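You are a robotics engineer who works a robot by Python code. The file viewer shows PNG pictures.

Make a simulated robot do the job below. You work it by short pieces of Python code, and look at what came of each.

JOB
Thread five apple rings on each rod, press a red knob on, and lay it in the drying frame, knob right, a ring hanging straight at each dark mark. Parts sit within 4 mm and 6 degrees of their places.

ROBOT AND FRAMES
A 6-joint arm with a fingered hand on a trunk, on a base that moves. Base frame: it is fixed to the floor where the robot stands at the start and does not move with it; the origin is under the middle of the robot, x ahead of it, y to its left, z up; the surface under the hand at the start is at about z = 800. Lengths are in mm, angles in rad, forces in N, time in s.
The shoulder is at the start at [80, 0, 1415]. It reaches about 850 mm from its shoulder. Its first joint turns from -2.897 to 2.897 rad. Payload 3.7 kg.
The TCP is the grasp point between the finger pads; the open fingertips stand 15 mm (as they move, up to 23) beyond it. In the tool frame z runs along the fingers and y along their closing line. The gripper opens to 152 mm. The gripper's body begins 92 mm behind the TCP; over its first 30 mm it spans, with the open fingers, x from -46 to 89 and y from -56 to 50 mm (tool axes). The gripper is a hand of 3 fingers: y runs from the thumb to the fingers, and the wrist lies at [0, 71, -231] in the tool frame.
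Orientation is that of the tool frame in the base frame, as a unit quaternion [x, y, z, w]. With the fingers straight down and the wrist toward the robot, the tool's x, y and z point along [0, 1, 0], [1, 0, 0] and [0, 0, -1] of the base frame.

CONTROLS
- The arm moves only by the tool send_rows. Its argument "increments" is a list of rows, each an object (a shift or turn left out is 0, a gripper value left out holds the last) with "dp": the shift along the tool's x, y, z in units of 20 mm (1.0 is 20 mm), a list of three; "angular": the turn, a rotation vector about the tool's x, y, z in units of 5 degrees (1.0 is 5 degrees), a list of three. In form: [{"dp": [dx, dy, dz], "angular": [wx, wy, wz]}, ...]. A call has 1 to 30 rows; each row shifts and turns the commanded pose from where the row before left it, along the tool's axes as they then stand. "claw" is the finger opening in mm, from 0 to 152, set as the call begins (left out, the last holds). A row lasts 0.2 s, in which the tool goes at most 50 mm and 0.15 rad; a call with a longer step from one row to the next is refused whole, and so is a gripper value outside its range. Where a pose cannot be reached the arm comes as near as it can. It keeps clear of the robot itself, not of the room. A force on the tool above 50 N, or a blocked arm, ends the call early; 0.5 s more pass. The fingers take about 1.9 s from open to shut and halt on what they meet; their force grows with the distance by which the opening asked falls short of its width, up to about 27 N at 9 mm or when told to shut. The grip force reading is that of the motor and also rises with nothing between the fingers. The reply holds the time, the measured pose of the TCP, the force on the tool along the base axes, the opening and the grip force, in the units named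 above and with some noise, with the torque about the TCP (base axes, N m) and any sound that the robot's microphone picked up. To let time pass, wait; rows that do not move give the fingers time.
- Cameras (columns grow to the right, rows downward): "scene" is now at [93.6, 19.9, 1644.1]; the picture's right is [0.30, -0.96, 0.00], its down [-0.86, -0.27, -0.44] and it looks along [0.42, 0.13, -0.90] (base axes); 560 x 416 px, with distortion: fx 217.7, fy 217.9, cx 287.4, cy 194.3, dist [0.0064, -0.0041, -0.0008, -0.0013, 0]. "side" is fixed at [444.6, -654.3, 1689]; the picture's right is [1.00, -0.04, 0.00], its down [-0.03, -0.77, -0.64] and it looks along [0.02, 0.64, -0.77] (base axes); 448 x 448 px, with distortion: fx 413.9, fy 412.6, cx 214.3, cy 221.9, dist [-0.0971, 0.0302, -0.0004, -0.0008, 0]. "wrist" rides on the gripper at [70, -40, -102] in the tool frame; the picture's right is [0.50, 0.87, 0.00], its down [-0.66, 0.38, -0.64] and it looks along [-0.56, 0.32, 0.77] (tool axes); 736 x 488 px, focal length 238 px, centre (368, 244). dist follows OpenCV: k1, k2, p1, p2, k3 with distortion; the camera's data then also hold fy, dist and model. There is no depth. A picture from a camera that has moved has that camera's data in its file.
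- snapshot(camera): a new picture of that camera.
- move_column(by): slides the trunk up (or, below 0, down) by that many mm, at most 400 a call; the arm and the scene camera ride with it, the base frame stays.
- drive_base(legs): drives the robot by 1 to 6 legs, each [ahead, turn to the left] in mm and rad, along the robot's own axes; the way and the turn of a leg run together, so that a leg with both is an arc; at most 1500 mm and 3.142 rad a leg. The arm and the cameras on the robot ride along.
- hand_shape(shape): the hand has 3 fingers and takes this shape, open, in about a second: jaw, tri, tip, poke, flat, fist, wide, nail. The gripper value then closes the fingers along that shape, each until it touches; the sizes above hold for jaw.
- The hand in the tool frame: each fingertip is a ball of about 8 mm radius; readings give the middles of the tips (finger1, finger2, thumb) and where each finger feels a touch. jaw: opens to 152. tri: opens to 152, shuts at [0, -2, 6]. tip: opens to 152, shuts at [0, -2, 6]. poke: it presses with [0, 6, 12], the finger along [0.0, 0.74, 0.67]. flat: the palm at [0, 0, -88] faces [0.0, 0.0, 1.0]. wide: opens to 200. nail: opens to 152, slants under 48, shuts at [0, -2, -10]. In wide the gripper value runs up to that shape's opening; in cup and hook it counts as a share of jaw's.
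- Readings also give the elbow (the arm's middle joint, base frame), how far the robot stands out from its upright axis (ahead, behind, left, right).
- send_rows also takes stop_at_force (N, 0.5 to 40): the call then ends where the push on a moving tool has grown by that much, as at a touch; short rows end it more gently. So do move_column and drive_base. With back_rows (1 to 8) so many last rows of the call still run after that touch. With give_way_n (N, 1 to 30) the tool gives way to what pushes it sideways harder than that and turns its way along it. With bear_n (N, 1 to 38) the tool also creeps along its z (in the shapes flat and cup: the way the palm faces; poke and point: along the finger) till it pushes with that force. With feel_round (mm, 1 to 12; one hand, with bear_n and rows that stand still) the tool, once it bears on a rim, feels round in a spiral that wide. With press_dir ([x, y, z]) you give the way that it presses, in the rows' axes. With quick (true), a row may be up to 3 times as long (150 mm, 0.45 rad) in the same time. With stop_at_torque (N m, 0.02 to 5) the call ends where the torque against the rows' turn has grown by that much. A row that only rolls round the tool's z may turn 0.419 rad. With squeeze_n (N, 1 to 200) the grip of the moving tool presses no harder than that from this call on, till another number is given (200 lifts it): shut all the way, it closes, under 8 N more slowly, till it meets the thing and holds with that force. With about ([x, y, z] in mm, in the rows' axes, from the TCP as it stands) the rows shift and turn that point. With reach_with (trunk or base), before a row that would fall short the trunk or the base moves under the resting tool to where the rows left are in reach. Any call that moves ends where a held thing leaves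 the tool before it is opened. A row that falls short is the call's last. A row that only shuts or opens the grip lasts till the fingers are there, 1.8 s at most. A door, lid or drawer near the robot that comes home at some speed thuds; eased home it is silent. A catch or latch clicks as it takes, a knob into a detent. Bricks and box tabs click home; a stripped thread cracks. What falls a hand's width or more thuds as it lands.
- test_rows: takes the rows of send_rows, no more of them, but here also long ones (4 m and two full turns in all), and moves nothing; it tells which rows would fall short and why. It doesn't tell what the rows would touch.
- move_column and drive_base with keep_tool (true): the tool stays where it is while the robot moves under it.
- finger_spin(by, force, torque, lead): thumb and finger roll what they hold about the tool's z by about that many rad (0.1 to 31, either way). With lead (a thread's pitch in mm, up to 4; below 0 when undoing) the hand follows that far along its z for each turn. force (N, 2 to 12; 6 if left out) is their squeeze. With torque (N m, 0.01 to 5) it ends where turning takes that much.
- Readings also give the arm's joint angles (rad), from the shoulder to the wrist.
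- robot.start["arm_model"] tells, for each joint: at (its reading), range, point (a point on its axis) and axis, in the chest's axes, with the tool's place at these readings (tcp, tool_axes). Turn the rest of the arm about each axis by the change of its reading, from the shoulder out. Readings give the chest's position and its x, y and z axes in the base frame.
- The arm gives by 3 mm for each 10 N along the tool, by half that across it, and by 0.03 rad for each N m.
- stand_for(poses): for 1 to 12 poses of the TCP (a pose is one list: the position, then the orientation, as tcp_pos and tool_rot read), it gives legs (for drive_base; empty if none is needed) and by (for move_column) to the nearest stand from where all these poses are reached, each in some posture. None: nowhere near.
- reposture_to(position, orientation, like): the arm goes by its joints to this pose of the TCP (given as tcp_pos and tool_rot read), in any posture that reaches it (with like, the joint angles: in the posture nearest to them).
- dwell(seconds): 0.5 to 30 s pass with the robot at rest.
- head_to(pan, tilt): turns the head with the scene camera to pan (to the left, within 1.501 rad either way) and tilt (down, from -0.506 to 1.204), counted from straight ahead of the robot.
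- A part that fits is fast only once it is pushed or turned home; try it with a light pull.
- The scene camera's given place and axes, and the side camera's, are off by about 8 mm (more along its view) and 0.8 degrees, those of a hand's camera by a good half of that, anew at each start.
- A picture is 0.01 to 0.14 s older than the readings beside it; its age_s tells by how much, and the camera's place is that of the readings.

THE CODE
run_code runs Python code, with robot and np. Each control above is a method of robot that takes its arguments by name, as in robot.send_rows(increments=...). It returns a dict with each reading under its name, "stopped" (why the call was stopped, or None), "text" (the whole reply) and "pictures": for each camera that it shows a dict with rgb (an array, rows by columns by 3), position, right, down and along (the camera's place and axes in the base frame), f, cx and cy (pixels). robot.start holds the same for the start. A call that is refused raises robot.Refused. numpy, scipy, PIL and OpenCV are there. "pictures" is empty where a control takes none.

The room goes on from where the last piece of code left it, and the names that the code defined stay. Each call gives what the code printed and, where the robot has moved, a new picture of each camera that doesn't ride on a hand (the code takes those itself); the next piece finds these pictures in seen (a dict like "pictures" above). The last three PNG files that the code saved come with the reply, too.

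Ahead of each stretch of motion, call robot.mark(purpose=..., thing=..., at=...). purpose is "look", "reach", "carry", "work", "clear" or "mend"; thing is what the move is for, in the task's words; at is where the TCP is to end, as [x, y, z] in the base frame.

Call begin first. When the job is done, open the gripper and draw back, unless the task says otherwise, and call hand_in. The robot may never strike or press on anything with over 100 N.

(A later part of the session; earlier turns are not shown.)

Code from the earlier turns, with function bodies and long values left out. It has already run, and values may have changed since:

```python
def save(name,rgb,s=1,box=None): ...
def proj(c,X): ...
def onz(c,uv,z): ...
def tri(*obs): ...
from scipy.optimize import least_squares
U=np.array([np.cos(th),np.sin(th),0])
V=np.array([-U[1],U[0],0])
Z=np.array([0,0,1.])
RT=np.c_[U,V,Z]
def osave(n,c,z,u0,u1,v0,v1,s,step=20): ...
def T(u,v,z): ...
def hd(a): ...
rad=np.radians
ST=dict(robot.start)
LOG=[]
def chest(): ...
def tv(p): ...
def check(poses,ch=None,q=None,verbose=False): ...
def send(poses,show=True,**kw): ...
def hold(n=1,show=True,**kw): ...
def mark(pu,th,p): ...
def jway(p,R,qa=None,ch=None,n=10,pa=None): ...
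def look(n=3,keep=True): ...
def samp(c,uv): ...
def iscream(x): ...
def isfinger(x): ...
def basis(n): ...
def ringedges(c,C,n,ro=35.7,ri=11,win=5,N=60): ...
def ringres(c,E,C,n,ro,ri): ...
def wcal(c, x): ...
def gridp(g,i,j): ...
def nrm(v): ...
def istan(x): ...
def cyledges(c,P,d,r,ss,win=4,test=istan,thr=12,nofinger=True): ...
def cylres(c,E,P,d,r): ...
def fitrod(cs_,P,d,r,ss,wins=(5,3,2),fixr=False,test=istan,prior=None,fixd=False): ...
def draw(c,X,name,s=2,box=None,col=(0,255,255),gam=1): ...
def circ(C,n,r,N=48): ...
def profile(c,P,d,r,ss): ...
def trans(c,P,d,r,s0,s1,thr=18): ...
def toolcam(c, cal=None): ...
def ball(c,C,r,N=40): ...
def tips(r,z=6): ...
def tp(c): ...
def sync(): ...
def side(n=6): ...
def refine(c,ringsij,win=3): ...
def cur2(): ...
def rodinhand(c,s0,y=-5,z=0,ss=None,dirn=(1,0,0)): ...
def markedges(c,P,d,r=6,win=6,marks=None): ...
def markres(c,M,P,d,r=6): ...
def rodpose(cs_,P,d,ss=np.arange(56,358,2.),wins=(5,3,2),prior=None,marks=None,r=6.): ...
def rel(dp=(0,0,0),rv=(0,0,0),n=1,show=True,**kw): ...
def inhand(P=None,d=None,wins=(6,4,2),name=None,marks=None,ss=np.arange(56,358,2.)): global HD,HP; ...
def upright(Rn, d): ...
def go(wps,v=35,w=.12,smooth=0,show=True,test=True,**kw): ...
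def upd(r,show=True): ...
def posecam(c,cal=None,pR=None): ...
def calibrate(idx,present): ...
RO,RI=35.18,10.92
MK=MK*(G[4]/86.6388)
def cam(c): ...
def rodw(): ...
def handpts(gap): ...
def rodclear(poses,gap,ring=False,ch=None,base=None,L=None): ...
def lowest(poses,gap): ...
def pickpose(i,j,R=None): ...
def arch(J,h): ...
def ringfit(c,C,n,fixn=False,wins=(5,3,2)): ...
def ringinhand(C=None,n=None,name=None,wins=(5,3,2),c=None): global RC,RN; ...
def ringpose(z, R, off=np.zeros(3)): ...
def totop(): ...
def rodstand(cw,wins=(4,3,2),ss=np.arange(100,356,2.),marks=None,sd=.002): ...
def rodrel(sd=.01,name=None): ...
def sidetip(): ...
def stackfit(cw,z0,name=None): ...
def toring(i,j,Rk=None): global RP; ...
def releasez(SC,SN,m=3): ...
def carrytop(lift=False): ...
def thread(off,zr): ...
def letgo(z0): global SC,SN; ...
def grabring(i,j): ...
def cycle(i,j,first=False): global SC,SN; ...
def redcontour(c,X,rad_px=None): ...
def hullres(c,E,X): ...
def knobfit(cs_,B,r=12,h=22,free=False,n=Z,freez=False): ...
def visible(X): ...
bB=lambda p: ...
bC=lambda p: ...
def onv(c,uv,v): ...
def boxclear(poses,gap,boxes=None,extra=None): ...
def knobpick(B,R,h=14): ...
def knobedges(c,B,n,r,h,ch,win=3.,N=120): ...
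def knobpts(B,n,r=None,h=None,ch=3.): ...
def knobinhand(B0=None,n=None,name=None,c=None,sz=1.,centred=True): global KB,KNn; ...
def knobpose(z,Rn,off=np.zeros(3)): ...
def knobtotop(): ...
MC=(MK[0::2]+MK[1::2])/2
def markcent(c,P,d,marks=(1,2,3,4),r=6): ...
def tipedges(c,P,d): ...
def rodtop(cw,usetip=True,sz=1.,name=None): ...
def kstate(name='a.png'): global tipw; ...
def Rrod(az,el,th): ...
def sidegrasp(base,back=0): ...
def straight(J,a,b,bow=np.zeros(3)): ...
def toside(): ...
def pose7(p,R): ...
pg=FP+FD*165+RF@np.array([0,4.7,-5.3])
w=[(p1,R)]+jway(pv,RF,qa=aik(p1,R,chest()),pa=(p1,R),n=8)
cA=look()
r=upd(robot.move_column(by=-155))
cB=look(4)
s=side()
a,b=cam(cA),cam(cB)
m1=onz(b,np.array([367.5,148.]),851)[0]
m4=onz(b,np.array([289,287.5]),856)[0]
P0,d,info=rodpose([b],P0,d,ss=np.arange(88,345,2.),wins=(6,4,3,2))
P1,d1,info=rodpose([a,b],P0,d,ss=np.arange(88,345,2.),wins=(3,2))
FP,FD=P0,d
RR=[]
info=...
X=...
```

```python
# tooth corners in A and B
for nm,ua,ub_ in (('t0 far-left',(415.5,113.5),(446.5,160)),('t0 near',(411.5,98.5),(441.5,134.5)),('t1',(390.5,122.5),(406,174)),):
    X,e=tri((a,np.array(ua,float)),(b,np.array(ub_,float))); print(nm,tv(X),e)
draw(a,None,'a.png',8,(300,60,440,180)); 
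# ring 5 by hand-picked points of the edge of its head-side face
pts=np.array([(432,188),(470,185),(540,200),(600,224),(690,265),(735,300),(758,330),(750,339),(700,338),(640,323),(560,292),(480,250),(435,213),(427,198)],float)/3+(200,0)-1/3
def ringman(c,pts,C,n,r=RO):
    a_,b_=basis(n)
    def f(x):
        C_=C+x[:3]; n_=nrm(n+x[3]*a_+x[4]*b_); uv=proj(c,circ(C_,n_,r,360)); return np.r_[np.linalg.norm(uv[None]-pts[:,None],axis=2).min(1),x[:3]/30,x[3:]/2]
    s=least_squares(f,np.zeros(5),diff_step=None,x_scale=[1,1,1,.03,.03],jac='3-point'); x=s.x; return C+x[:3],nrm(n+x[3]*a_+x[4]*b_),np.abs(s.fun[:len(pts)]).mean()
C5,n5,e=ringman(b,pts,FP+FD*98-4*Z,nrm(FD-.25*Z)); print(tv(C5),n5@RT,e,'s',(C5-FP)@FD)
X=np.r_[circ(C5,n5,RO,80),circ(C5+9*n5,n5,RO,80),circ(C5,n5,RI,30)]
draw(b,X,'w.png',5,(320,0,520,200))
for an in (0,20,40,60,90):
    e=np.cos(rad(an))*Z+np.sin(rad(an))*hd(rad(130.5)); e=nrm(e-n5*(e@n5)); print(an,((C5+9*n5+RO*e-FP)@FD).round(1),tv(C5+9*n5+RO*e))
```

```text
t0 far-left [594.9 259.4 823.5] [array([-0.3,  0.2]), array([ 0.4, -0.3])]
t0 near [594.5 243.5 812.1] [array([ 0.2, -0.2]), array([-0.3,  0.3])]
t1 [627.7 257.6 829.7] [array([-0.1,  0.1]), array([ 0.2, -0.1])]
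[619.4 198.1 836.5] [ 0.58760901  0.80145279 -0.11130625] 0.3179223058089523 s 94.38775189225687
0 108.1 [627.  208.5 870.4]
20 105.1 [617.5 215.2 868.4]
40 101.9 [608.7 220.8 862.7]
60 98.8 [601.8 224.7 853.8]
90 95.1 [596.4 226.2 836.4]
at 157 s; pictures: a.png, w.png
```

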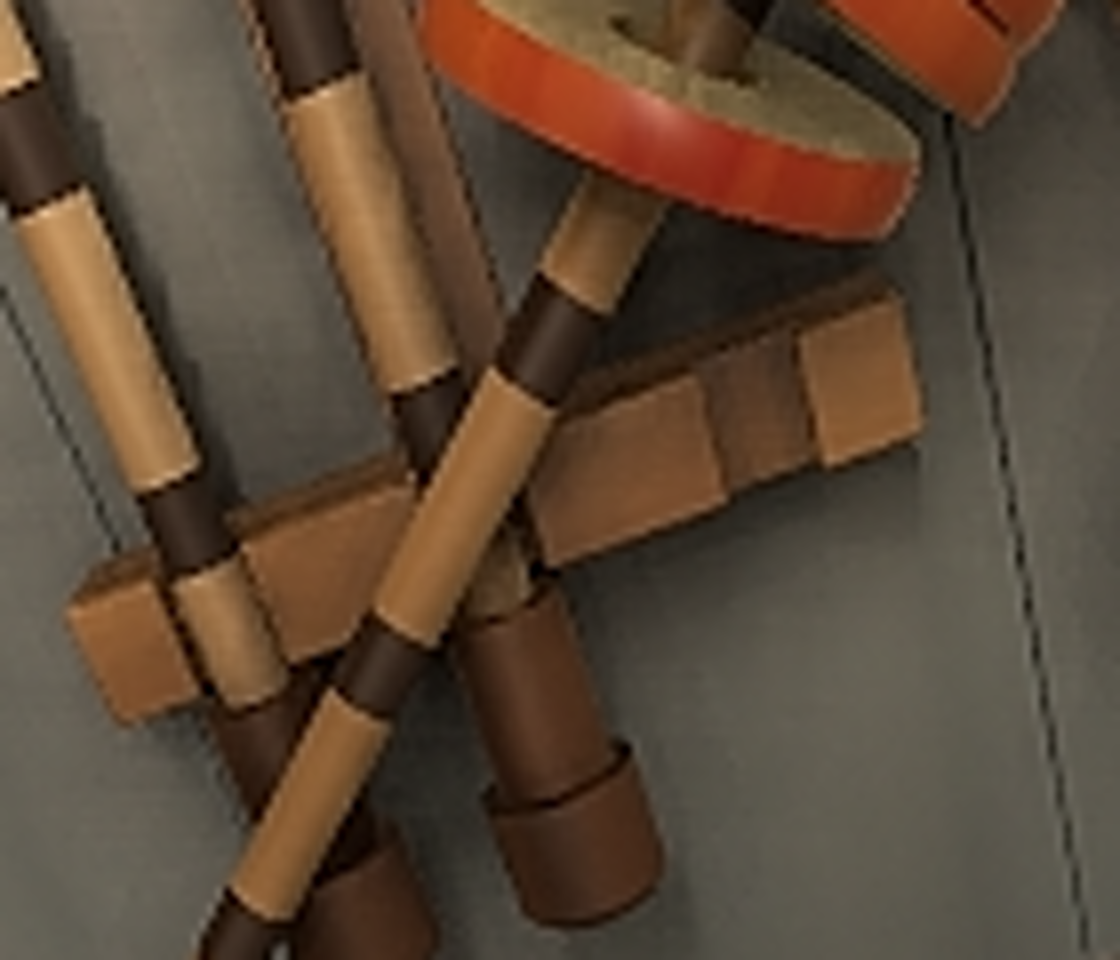

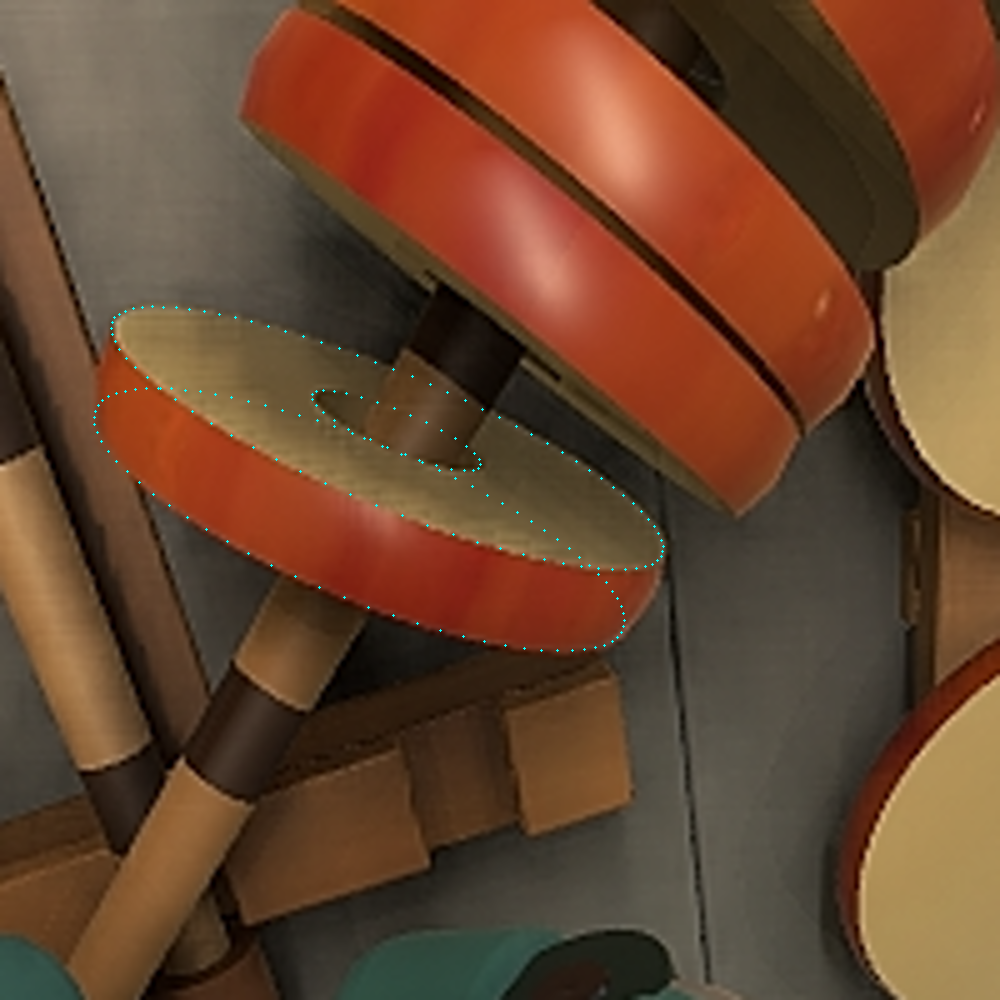

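```python
RF=Rrod(220.5,-2.06,4); pg=FP+FD*138-RF@np.array([0,-5.3,5.3]); print(tv(pg))
mark('mend','fallen rod with rings',pg)
r=go([(pg-RF[:,2]*14+FD*2,RF)],v=22,claw=31)
p,R=cur2(); c=inhand(R.T@(FP-p),R.T@FD,name='w.png',ss=np.arange(112,345,2.),marks=(1,2,3,4))
```

```text
[647.6 231.8 846.3]
t 158.3 stop: None tcp [649.6 233.5 861.2] F [0.5, -0.3, 0.0] gap 32.0 gf 0.1 q [-0.98  0.85  1.02 -0.78 -1.74 -1.77] cz 1242.0
rod in hand: s 140.3 [ 0.  -5.5 20.1] [-1.e+00  1.e-04 -2.e-04] ([133], [37], 0.13)
at 158 s; pictures: scene, side, w.png
```

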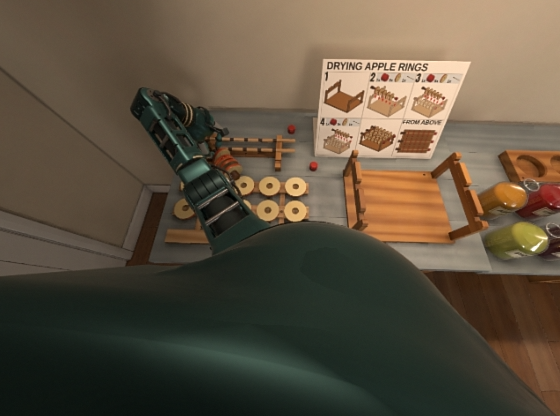

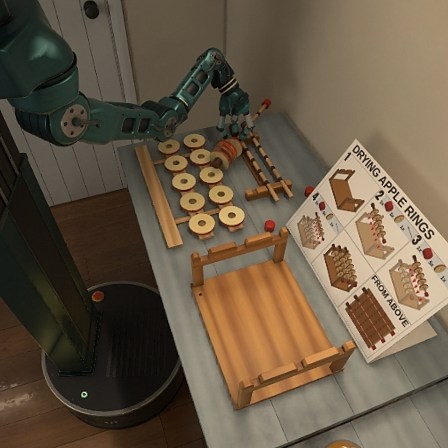

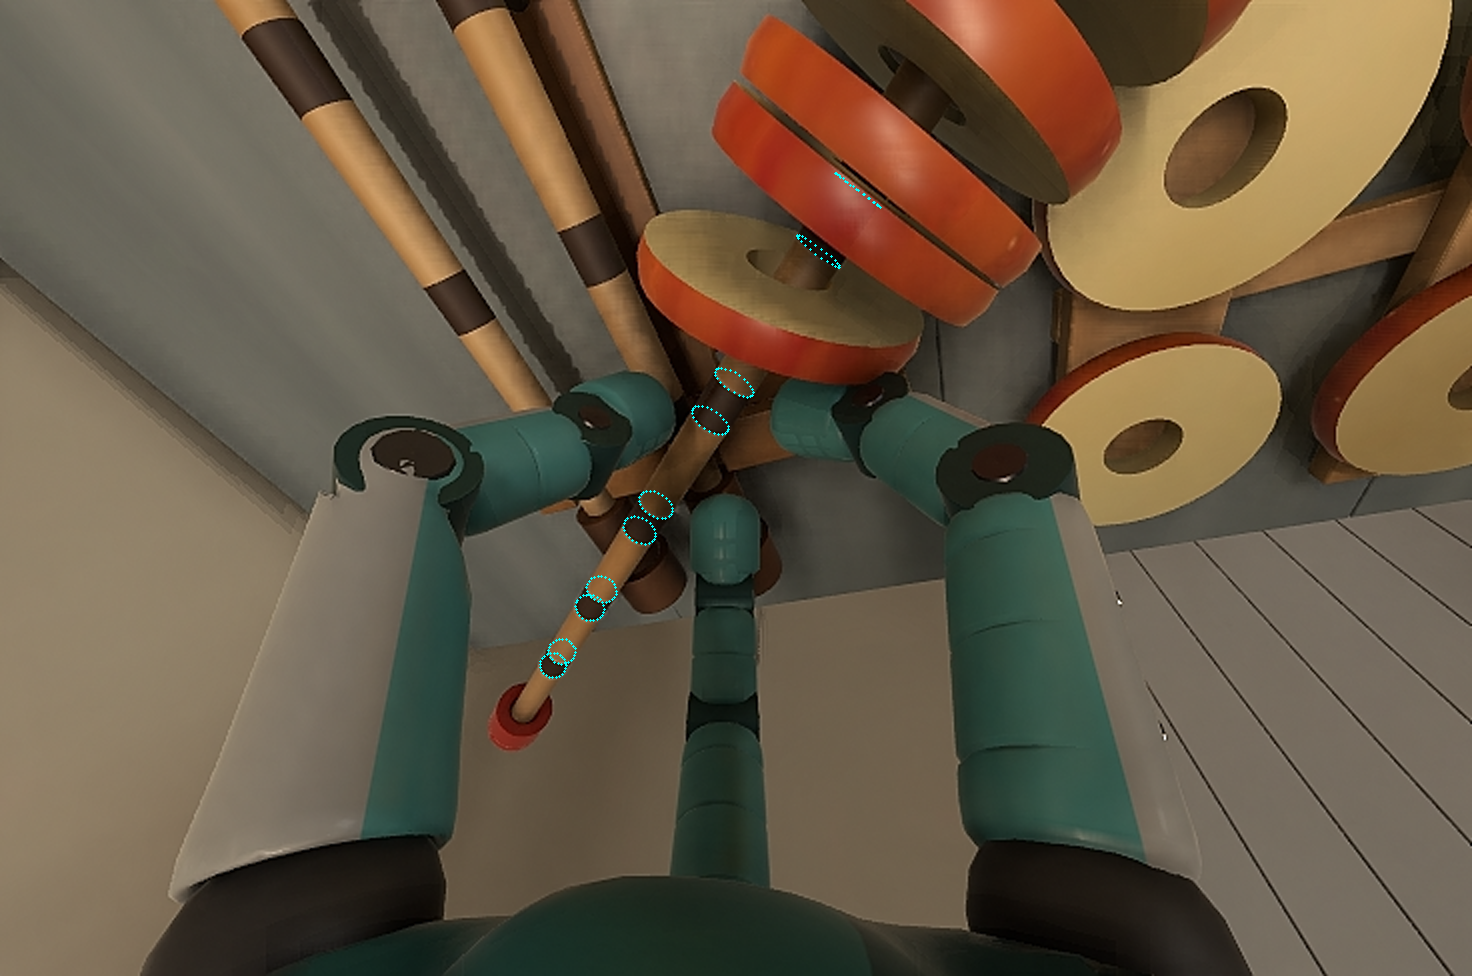

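```python
r=rel((2.5,0,14.8),n=3,stop_at_force=4)
c=inhand(HP-np.array([2.5,0,14.8]),HD,name='w.png',ss=np.arange(112,345,2.),marks=(1,2,3,4)); print(ST['text'])
```

```text
t 159.7 stop: stopped in row 3: the force on the tool changed by as much as was asked; the commanded pose now lies on the row's line, as far along as the tool got tcp [650.  232.8 848.1] F [-1.4, 0.6, 1.8] gap 31.0 gf 0.0 q [-0.97  0.84  0.98 -0.78 -1.71 -1.74] cz 1242.0
   > touch: [-, -, [-2.3, -24.7, 16.6]]
   > stopped in row 3: the force on the tool changed by as much as was asked; the commanded pose now lies on the row's line, as far along as the tool got
rod in hand: s 139.1 [ 0. -5.  6.] [-1.0e+00 -6.0e-04  1.4e-03] ([153], [39], 0.17)
clock: 159.7
tcp_pos: [557.1, 407.8, 848.1]
tool_rot: [-0.477, 0.878, -0.022, 0.032]
ft_force: [-1.4, 0.6, 1.8]
wrist_torque: [-0.04, -0.07, 0.01]
finger_gap: 31.0
grasp_force: 0.0
shape: jaw
fingertips: [[20.0, 12.3, 6.6], [-20.9, 12.1, 6.2], [0.2, -22.9, 5.8]]
touch: [-, -, [-2.3, -24.7, 16.6]]
joint angles: [-0.972, 0.841, 0.0, 0.984, -0.777, -1.714, -1.74]
elbow: [333.4, 230.7, 1041.3]
trunk travel left (down, up): [-602.0, 238.0]
robot x, y, heading: [97.8, 2.0, -0.003]
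stands out: [520.0, 268.0, 506.0, 304.0]
chest position: [95.8, 0.5, 1242.0]
chest axes: [[1.0, 0.0015, 0.0003], [-0.0015, 1.0, 0.0001], [-0.0003, -0.0001, 1.0]]
head pan, tilt: [0.3, 1.117]
stopped in row 3: the force on the tool changed by as much as was asked; the commanded pose now lies on the row's line, as far along as the tool got
at 160 s; pictures: scene, side, w.png
```

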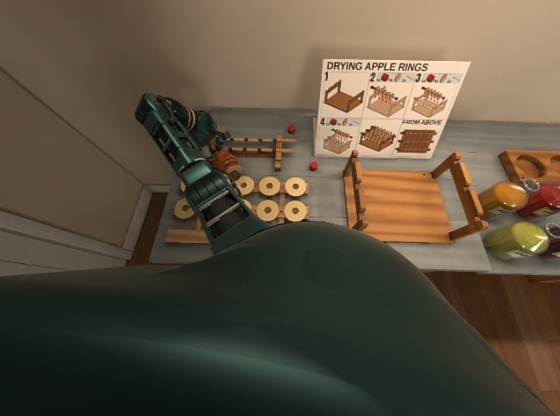

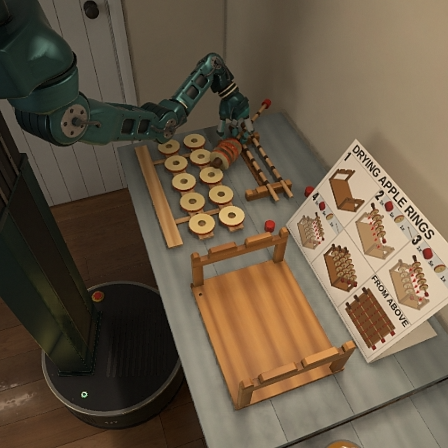

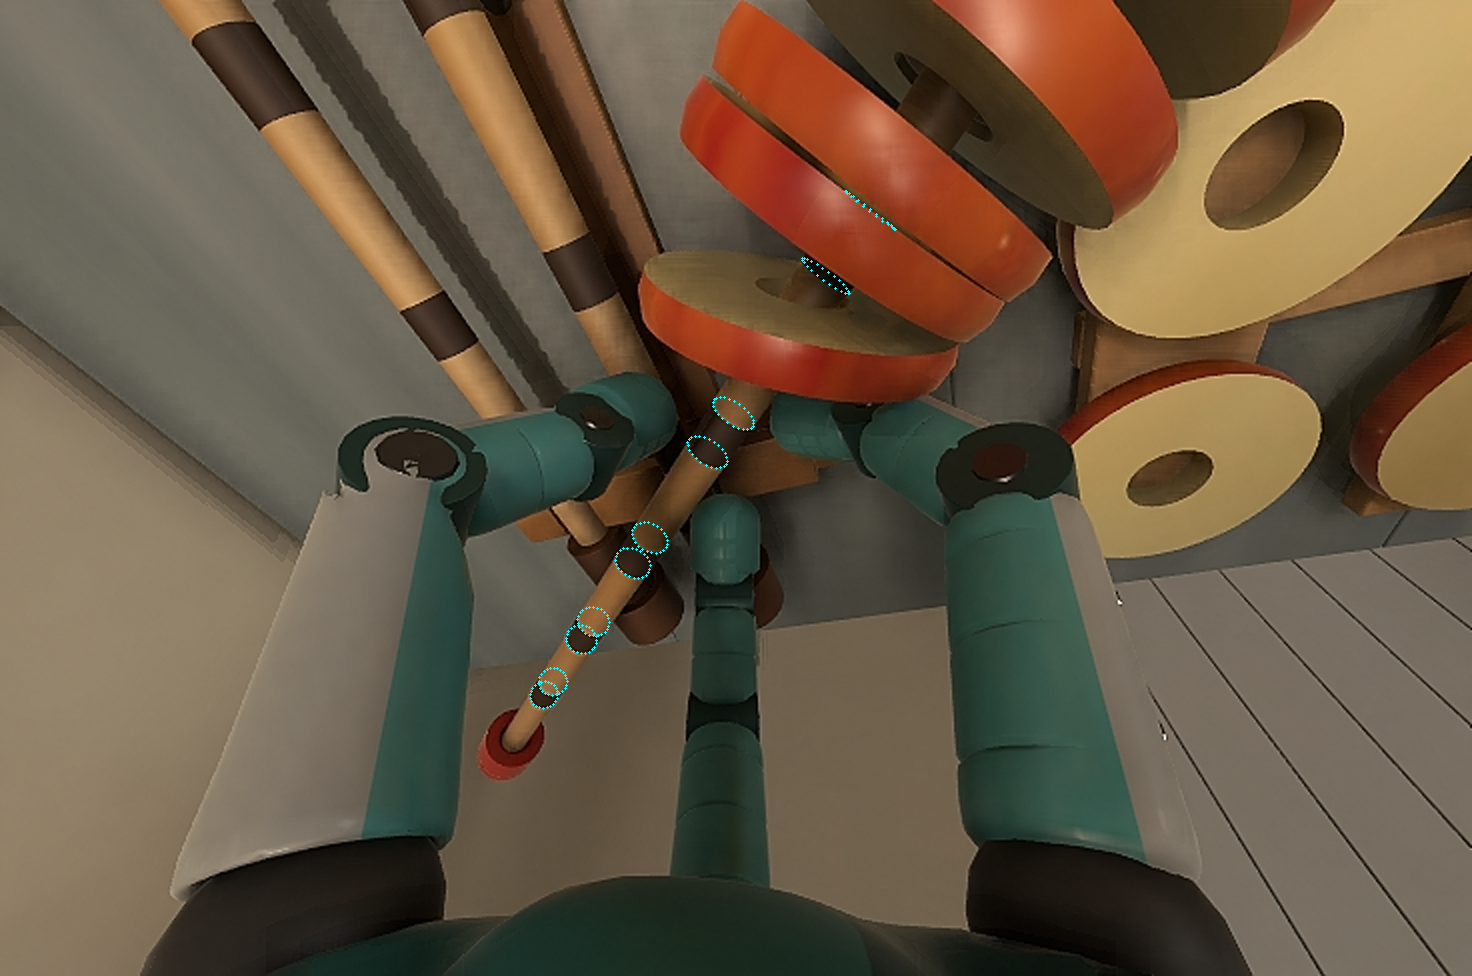

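```python
r=rel((2,0,0.5),n=1,claw=23,squeeze_n=200)
c=inhand(HP-np.array([2,0,.5]),HD,ss=np.arange(112,345,2.),marks=(1,2,3,4)); print(ST['fingertips'],ST.get('touch'))
```

```text
t 160.3 stop: None tcp [646.7 230.9 845.9] F [0.1, -0.8, -0.3] gap 26.8 gf 16.5 q [-0.97  0.83  1.   -0.78 -1.72 -1.74] cz 1241.9
   > touch: [[7.5, -1.7, 3.5], [-6.3, 0.0, 3.6], [-0.6, -11.7, 3.7]]
rod in hand: s 136.2 [ 0.  -7.1  6.3] [-1.     -0.0021  0.    ] ([131], [35], 0.15)
[[8.0, 5.3, -0.8], [-8.5, 3.4, 0.4], [0.0, -19.0, 4.3]] [[7.5, -1.7, 3.5], [-6.3, 0.0, 3.6], [-0.6, -11.7, 3.7]]
at 161 s; pictures: scene, side
```

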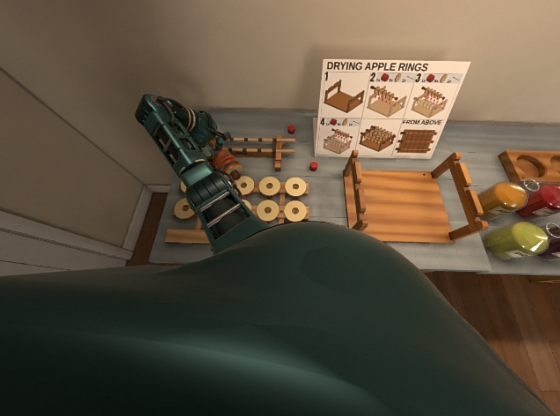

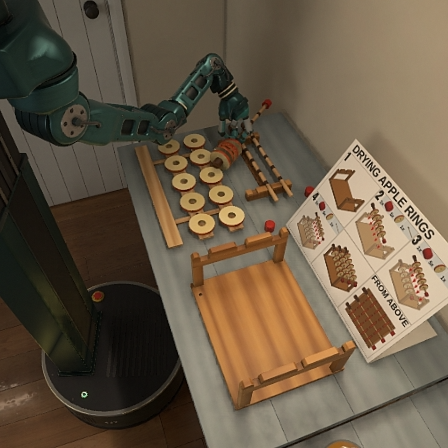

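```python
c=inhand(HP,HD,name='w.png',ss=np.arange(112,345,2.),marks=(1,2,3,4))
print(type(LOG),len(LOG),type(LOG[0]))
for i,l in enumerate(LOG[:45]):
    if isinstance(l,dict): print(i,l.get('clock'),tv(np.array(l['tcp_pos'])),l.get('finger_gap'),l.get('grasp_force'),l.get('fingertips'),l.get('touch'),l.get('ft_force'))
    else: print(i,str(l)[:200])
```

```text
rod in hand: s 136.3 [ 0.  -7.1  6.6] [-1.0e+00 -1.5e-03  6.0e-04] ([129], [35], 0.13)
<class 'list'> 86 <class 'dict'>
0 3.4 [ 591.8  382.3 1063.3] 71.1 0.0 [[37.7, 22.7, 6.4], [-38.2, 21.5, 5.8], [-0.1, -43.7, 6.0]] None [0.3, 0.5, -0.7]
1 6.8 [ 611.5  172.9 1008.8] 34.5 0.1 [[21.8, 12.7, 6.0], [-22.2, 12.9, 5.3], [0.3, -25.5, 6.3]] None [-0.5, 0.3, -0.3]
2 8.7 [611.4 173.7 894.2] 34.5 0.1 [[21.8, 12.7, 6.0], [-22.2, 12.9, 5.3], [0.3, -25.5, 6.3]] None [1.2, 1.2, 0.4]
3 10.2 [619.  172.3 833.4] 38.3 0.0 [[24.2, 13.8, 5.2], [-24.0, 13.9, 6.4], [-0.1, -27.5, 5.8]] None [0.3, -0.7, 0.9]
4 11.4 [618.5 170.5 835.9] 16.9 0.0 [[14.3, 9.2, 6.0], [-14.1, 8.6, 6.8], [-0.5, -18.1, 7.0]] [None, [-13.9, 1.3, 7.2], [-0.4, -10.6, 7.6]] [-0.5, -0.5, -0.5]
5 13.1 [607.3 169.2 924.1] 0.0 25.8 [[7.6, 4.7, 7.3], [-4.9, 3.8, 6.9], [0.8, -8.4, 6.3]] [None, [-13.9, 1.3, 7.2], [-0.4, -10.6, 7.6]] [0.1, -0.4, -0.2]
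6 14.7 [621.4 171.7 827.3] 33.5 0.0 [[22.0, 11.4, 6.2], [-20.7, 12.1, 5.9], [0.3, -25.1, 5.6]] [None, [-13.9, 1.3, 7.2], [-0.4, -10.6, 7.6]] [0.1, 0.1, 0.5]
7 16.2 [621.3 171.7 827.2] 3.4 8.5 [[8.5, 4.4, 6.9], [-7.1, 3.9, 6.6], [0.2, -14.4, 6.9]] [None, None, [0.0, -10.5, -1.8]] [0.7, 0.4, -1.2]
8 16.7 [621.3 171.9 827. ] 4.5 26.5 [[4.9, 2.6, 4.6], [-4.8, 3.0, 5.1], [0.5, -6.6, 3.5]] [[21.4, 3.9, -12.9], None, None] [-0.9, 0.3, -0.4]
9 17.6 [621.4 171.8 827.1] 13.7 0.0 [[12.5, 6.9, 5.9], [-12.8, 7.1, 5.9], [-0.2, -14.9, 6.4]] [[21.4, 3.9, -12.9], None, None] [0.9, 0.3, -0.2]
10 18.4 [621.3 171.8 827.2] 32.9 0.1 [[20.9, 12.1, 6.6], [-21.6, 11.7, 6.2], [-0.4, -23.8, 6.3]] [[21.4, 3.9, -12.9], None, None] [0.7, 0.0, 0.3]
11 19.3 [618.1 170.5 836.9] 33.0 0.0 [[20.9, 12.1, 6.6], [-22.2, 12.3, 5.8], [-0.4, -23.8, 6.3]] [[21.4, 3.9, -12.9], None, None] [-1.2, -0.5, 0.1]
12 20.6 [618.3 170.7 837.3] 15.2 10.1 [[15.2, 9.1, 6.0], [-12.3, 7.4, 7.2], [-0.5, -17.9, 6.5]] [[15.0, 1.4, 5.9], [-12.5, 1.2, 7.7], [-0.6, -11.1, 6.7]] [0.2, -0.1, -0.5]
13 21.2 [618.2 170.6 837. ] 14.5 9.7 [[8.3, 5.2, 3.0], [-10.0, 4.6, 3.6], [-0.5, -17.9, 6.5]] [[7.7, -0.7, 4.4], [-9.5, -0.4, 4.2], [0.1, -12.7, 5.2]] [-0.6, 0.1, -0.1]
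14 22.8 [608.9 172.5 907.8] 14.5 10.0 [[8.3, 5.2, 3.0], [-7.6, 4.7, 4.4], [-0.5, -17.9, 6.5]] [[8.0, -1.0, 3.1], [-8.7, -0.7, 4.9], [0.1, -12.5, 5.6]] [0.5, 0.6, -1.0]
15 24.4 [ 607.8  172.5 1001.3] 14.4 10.1 [[8.3, 5.2, 3.0], [-7.6, 4.7, 4.4], [-0.5, -17.9, 6.5]] [[7.6, -1.3, 4.0], [-7.8, -0.4, 4.4], [0.1, -13.3, 6.1]] [0.1, 0.5, 0.2]
16 26.1 [ 602.8  150.7 1001.3] 14.4 10.3 [[8.3, 5.2, 3.0], [-8.5, 4.0, 4.8], [-0.5, -17.9, 6.5]] [[7.1, -0.7, 4.4], [-6.6, -0.6, 4.8], [-0.6, -12.7, 5.9]] [0.0, -0.3, -0.8]
17 29.2 [603.6  96.1 961.5] 14.4 10.0 [[8.1, 3.7, 2.9], [-8.5, 4.0, 4.8], [-0.5, -17.9, 6.5]] [[7.0, -0.6, 4.6], [-7.0, -1.3, 4.8], [0.2, -13.6, 5.8]] [0.8, -0.9, -0.7]
18 30.1 [600.3  97.6 943. ] 14.4 9.6 [[8.1, 3.7, 2.9], [-8.5, 4.0, 4.8], [-0.5, -17.9, 6.5]] [[6.6, -0.2, 3.5], [-7.2, -1.3, 4.3], [0.7, -12.4, 5.3]] [1.2, -0.1, -0.5]
19 31.5 [602.   98.4 942.1] 14.4 10.2 [[8.1, 3.7, 2.9], [-6.9, 3.9, 4.5], [-0.3, -19.0, 7.4]] [[7.5, -0.9, 4.3], [-7.1, -1.5, 5.7], [0.3, -13.1, 5.6]] [0.5, -0.1, 0.9]
20 32.4 [601.8  98.1 942.2] 14.4 2.7 [[8.7, 4.6, 3.3], [-7.9, 4.8, 5.1], [-0.3, -19.0, 7.4]] [[9.0, -0.6, 5.1], [-8.1, -1.7, 5.3], [0.1, -13.0, 6.6]] [-0.5, -0.2, 1.3]
21 33.3 [602.   98.2 941.8] 32.0 0.2 [[19.9, 11.7, 6.3], [-20.6, 11.2, 6.1], [0.5, -23.9, 6.0]] [[9.0, -0.6, 5.1], [-8.1, -1.7, 5.3], [0.1, -13.0, 6.6]] [0.7, -0.6, -0.7]
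22 37.9 [356.  287.5 856.3] 79.8 0.0 [[42.3, 23.9, 6.5], [-40.8, 23.8, 5.6], [0.2, -47.6, 6.3]] [[9.0, -0.6, 5.1], [-8.1, -1.7, 5.3], [0.1, -13.0, 6.6]] [0.3, 0.1, -0.7]
23 39.0 [354.  288.4 824.7] 79.8 0.1 [[42.3, 23.9, 6.5], [-40.8, 23.8, 5.6], [0.2, -47.6, 6.3]] [[9.0, -0.6, 5.1], [-8.1, -1.7, 5.3], [0.1, -13.0, 6.6]] [-0.6, -0.4, 0.0]
24 40.1 [353.8 288.7 824.7] 67.1 5.7 [[35.7, 21.5, 6.0], [-36.2, 21.8, 6.8], [0.2, -41.1, 6.7]] [[30.6, 16.8, 4.5], [-30.1, 18.7, 4.7], [-1.1, -34.5, 4.6]] [0.5, -0.3, -0.8]
25 41.2 [353.2 287.4 844.1] 46.5 5.9 [[23.9, 14.5, 3.8], [-23.2, 12.6, 4.2], [0.0, -26.6, 4.2]] [[24.0, 13.4, -5.2], [-17.7, 16.4, 12.6], [4.5, -29.5, 13.7]] [0.7, 0.8, 3.1]
26 41.9 [355.  286.6 839.8] 56.0 0.0 [[30.3, 17.8, 6.1], [-29.6, 16.9, 5.7], [-0.2, -36.4, 6.5]] [[24.0, 13.4, -5.2], [-17.7, 16.4, 12.6], [4.5, -29.5, 13.7]] [-0.5, -0.9, -0.7]
27 43.2 [354.9 287.6 833.4] 65.0 0.0 [[34.6, 19.6, 5.7], [-34.4, 20.2, 6.9], [-0.6, -40.8, 5.4]] [None, None, [0.2, -39.5, 14.4]] [0.2, 0.1, 0.8]
28 44.0 [354.9 287.6 833.1] 84.0 0.0 [[43.4, 25.3, 6.7], [-43.0, 25.2, 7.4], [0.1, -50.6, 5.7]] [None, None, [0.2, -39.5, 14.4]] [-0.3, 0.3, -0.6]
29 45.3 [364.8 290.5 827.7] 80.6 0.0 [[41.1, 24.3, 6.0], [-42.2, 23.8, 5.7], [-0.2, -48.8, 5.3]] [None, None, [0.2, -39.5, 14.4]] [0.1, 0.0, 0.8]
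30 46.6 [364.8 290.7 828. ] 65.9 5.0 [[36.7, 21.0, 5.9], [-35.9, 20.8, 5.4], [-0.3, -41.4, 5.9]] [[31.6, 18.1, 6.9], [-30.2, 17.7, 7.2], [-0.8, -35.3, 7.5]] [-0.1, 0.0, 0.0]
31 47.7 [363.2 288.8 864.1] 65.9 5.2 [[36.7, 21.0, 5.9], [-35.9, 20.8, 5.4], [-0.3, -41.4, 5.9]] [[31.9, 16.3, 7.6], [-30.9, 17.8, 7.1], [-1.0, -35.0, 7.2]] [0.2, 0.3, 0.7]
32 50.9 [ 608.2   98.6 1190.9] 66.1 4.6 [[35.9, 21.1, 6.1], [-35.9, 20.8, 5.4], [-0.3, -41.4, 5.9]] [[31.1, 16.9, 6.2], [-29.3, 17.8, 7.1], [-0.5, -35.0, 7.4]] [0.8, 1.1, 0.0]
33 53.1 [ 606.8   97.6 1150.2] 65.9 5.4 [[35.9, 21.1, 6.1], [-34.7, 19.8, 6.7], [-0.3, -41.4, 5.9]] [[31.4, 17.8, 7.2], [-30.2, 17.8, 7.3], [-0.8, -35.3, 7.6]] [1.3, -0.3, -0.4]
34 54.8 [ 606.6   97.  1072.4] 65.3 4.6 [[36.8, 20.5, 6.0], [-34.7, 19.8, 6.7], [-0.3, -41.4, 5.9]] [[31.6, 17.4, 7.4], [-30.6, 18.0, 7.9], [-0.8, -34.8, 8.2]] [0.1, 0.4, 0.6]
35 57.1 [ 604.6   96.6 1033.5] 65.0 5.0 [[36.8, 20.5, 6.0], [-34.7, 19.7, 6.9], [-0.3, -41.4, 5.9]] [[32.2, 16.4, 6.5], [-30.4, 18.3, 7.5], [-0.6, -35.4, 8.0]] [1.2, -0.4, -0.4]
36 59.2 [604.7  95.3 886.4] 65.1 5.3 [[36.8, 20.5, 6.0], [-34.7, 19.7, 6.9], [-0.3, -41.4, 5.9]] [[31.7, 16.8, 6.5], [-29.7, 17.9, 8.2], [-1.6, -34.3, 7.7]] [0.4, 0.4, -0.1]
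37 60.3 [606.5  98.5 874.6] 65.7 4.9 [[36.8, 20.5, 6.0], [-36.7, 21.5, 6.3], [-0.3, -41.4, 5.9]] [[31.6, 17.1, 6.0], [-29.8, 17.4, 7.6], [-1.1, -35.3, 8.4]] [0.5, -1.2, 0.2]
38 61.7 [606.4  98.1 875. ] 95.6 0.1 [[48.2, 27.8, 6.7], [-47.9, 28.0, 7.6], [0.2, -55.5, 6.1]] [[31.6, 17.1, 6.0], [-29.8, 17.4, 7.6], [-1.1, -35.3, 8.4]] [-0.7, 0.4, -0.5]
39 64.0 [355.2 203.6 854. ] 82.3 0.1 [[42.9, 24.2, 5.7], [-42.8, 25.6, 5.0], [0.2, -49.5, 7.0]] [[31.6, 17.1, 6.0], [-29.8, 17.4, 7.6], [-1.1, -35.3, 8.4]] [0.6, 0.1, -1.0]
40 65.0 [355.7 201.1 828.3] 82.3 0.1 [[42.9, 24.2, 5.7], [-42.8, 25.6, 5.0], [0.2, -49.5, 7.0]] [None, [-41.4, 28.8, 15.8], None] [-0.7, 0.6, 1.2]
41 65.7 [356.6 201.6 826.8] 81.8 0.1 [[42.9, 24.2, 5.7], [-41.7, 24.3, 5.7], [0.2, -49.5, 7.0]] [None, [-39.4, 29.3, 14.4], None] [-0.6, -1.2, 4.4]
42 67.0 [356.3 203.2 826.9] 65.8 5.0 [[34.8, 20.0, 5.7], [-40.2, 22.3, 5.9], [0.1, -38.6, 6.0]] [[29.0, 17.1, 6.7], [-38.2, 26.8, 13.2], [0.4, -31.8, 5.3]] [-1.8, 1.3, 5.1]
43 68.1 [354.8 202.4 856. ] 65.0 5.4 [[34.0, 19.5, 6.2], [-38.9, 22.8, 5.7], [-0.2, -38.4, 6.6]] [[29.1, 16.7, 6.5], [-33.4, 19.6, 6.3], [0.0, -31.5, 6.8]] [-0.3, -0.2, -0.2]
44 71.2 [ 610.4   91.2 1188.4] 65.1 4.8 [[34.0, 19.5, 6.2], [-38.9, 22.8, 5.7], [-0.2, -38.4, 6.6]] [[28.2, 16.7, 5.9], [-33.6, 20.2, 7.4], [0.5, -32.6, 6.2]] [-0.4, 1.3, 0.3]
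at 161 s; pictures: w.png
```

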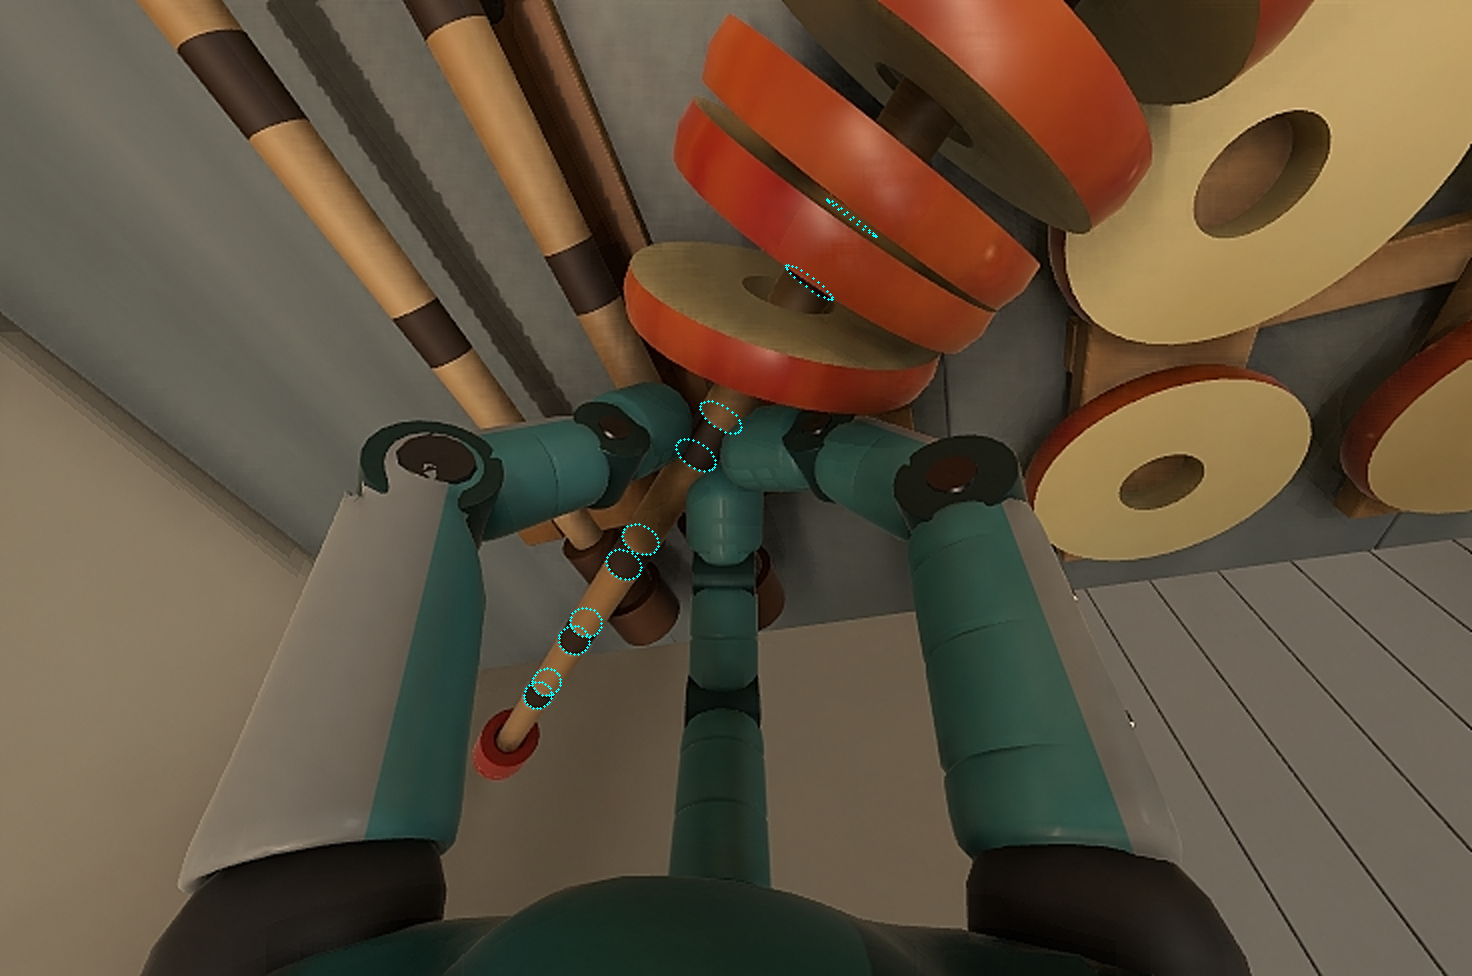

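```python
r=hold(1,claw=0,squeeze_n=2.5); print(ST['fingertips'])
r=rel((0,0,3.0),n=2,stop_at_force=6)
c=inhand(HP-np.array([0,0,2]),HD,ss=np.arange(112,345,2.),marks=(1,2,3,4),name='w.png'); print(ST['fingertips'],ST.get('touch'))
```

```text
t 161.7 stop: None tcp [647.8 231.  847.4] F [-0.1, -0.4, 1.9] gap 22.8 gf 2.4 q [-0.97  0.83  1.   -0.78 -1.72 -1.75] cz 1242.0
   > mean force: [0.12, 0.09, 1.49]
   > touch: [[13.3, 0.2, 6.1], [-13.0, -0.6, 6.8], [-0.4, -12.3, 8.1]]
[[12.7, 8.6, 4.1], [-13.1, 7.4, 4.4], [0.4, -17.7, 5.7]]
t 162.4 stop: None tcp [647.5 230.2 845.1] F [-0.3, -0.5, 5.8] gap 22.7 gf 2.2 q [-0.97  0.83  1.   -0.78 -1.72 -1.74] cz 1242.1
   > touch: [[12.5, 1.1, 6.7], [-13.2, 1.0, 5.8], [-2.4, -16.3, 12.1]]
rod in hand: s 136.1 [ 0.  -5.4  6.7] [-1.0e+00  6.0e-04  6.5e-03] ([130], [38], 0.15)
[[12.7, 8.6, 4.1], [-13.1, 7.4, 4.4], [0.4, -17.7, 5.7]] [[12.5, 1.1, 6.7], [-13.2, 1.0, 5.8], [-2.4, -16.3, 12.1]]
at 163 s; pictures: scene, side, w.png
```

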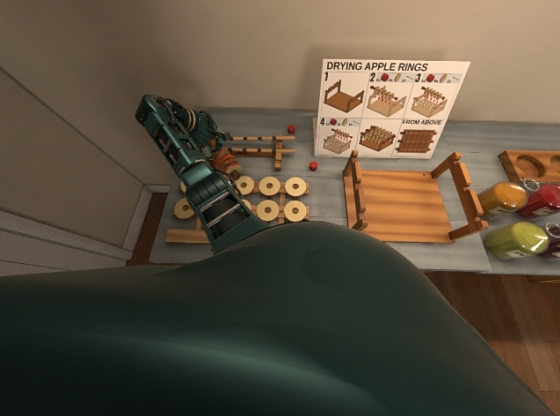

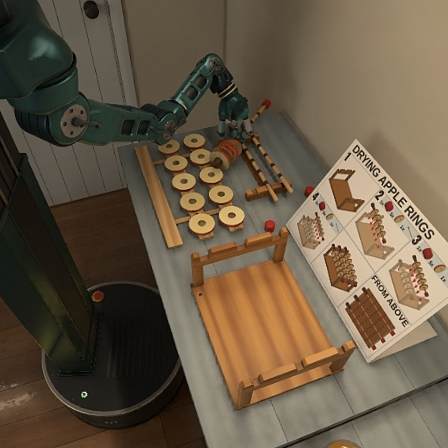

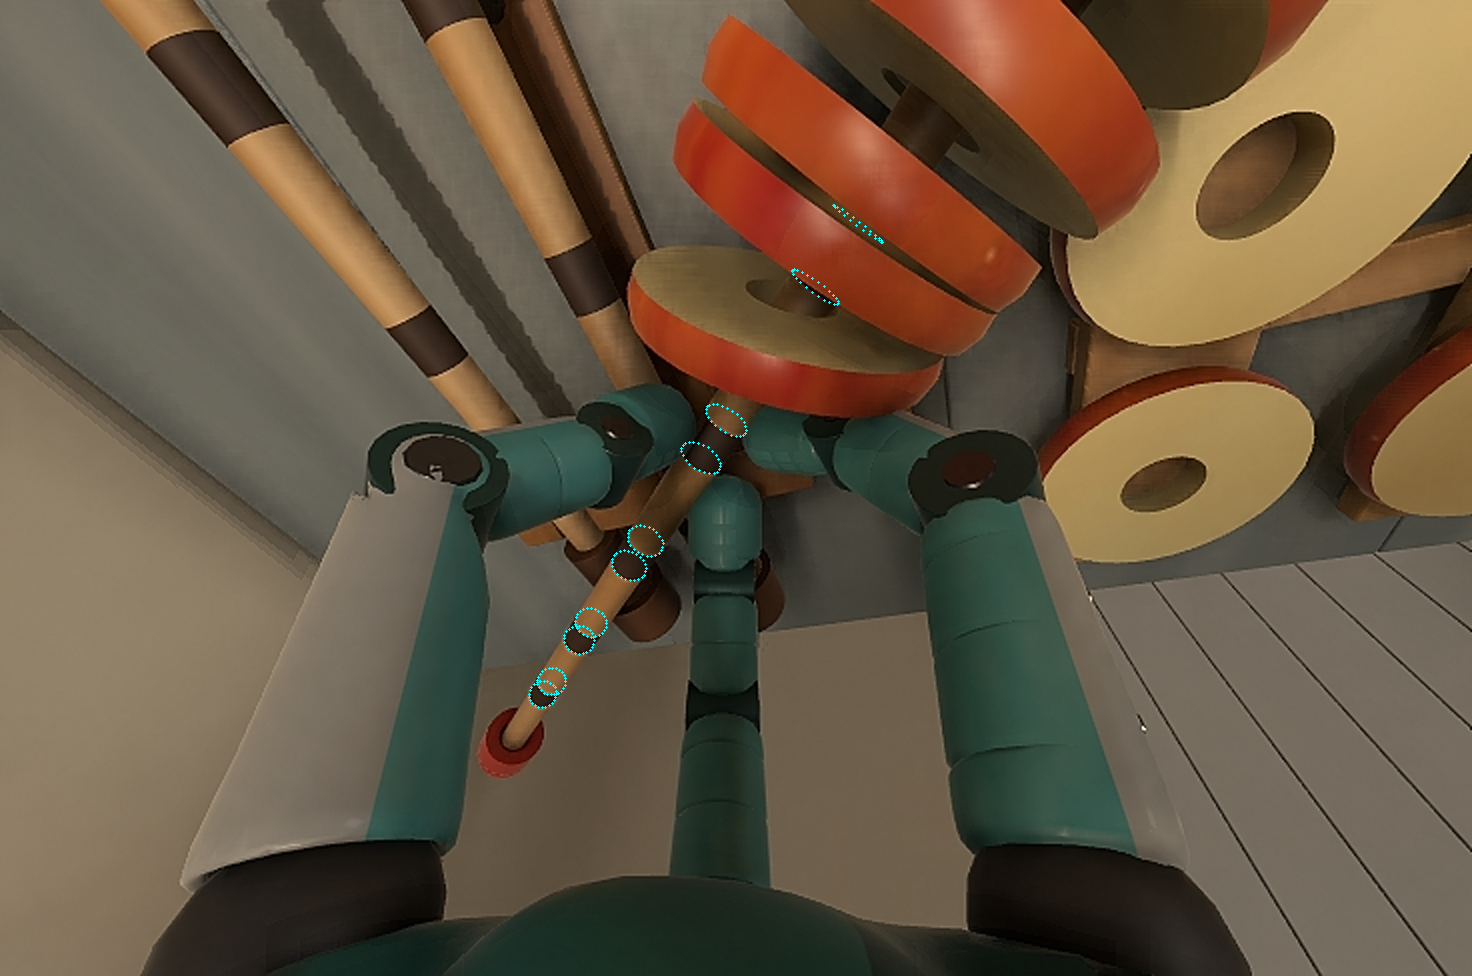

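```python
r=upd(robot.send_rows(increments=[{'dp':[0,0,-1.5/20]},{'dp':[5/20,0,0],'angular':[.6,0,0]}],claw=28))
c=inhand(HP-np.array([5,0,0]),HD,ss=np.arange(112,345,2.),marks=(1,2,3,4),name='w.png'); print(ST['fingertips'],ST.get('touch'))
p,R=cur2(); print(tv(p+R@(HP-HD*HP[0]/HD[0])))
```

```text
t 163.5 stop: None tcp [641.7 227.  845.8] F [0.0, 0.3, 1.3] gap 27.1 gf 0.1 q [-1.    0.8   1.04 -0.83 -1.73 -1.74] cz 1241.9
   > touch: [-, [-14.7, 14.3, 16.4], -]
rod in hand: s 131.3 [ 0.  -6.6  5.2] [-1.     -0.0046  0.0044] ([155], [39], 0.14)
[[19.1, 11.3, 6.3], [-18.5, 10.8, 5.8], [-0.2, -22.5, 5.8]] [None, [-14.7, 14.3, 16.4], None]
[646.4 221.9 841.9]
at 164 s; pictures: scene, side, w.png
```

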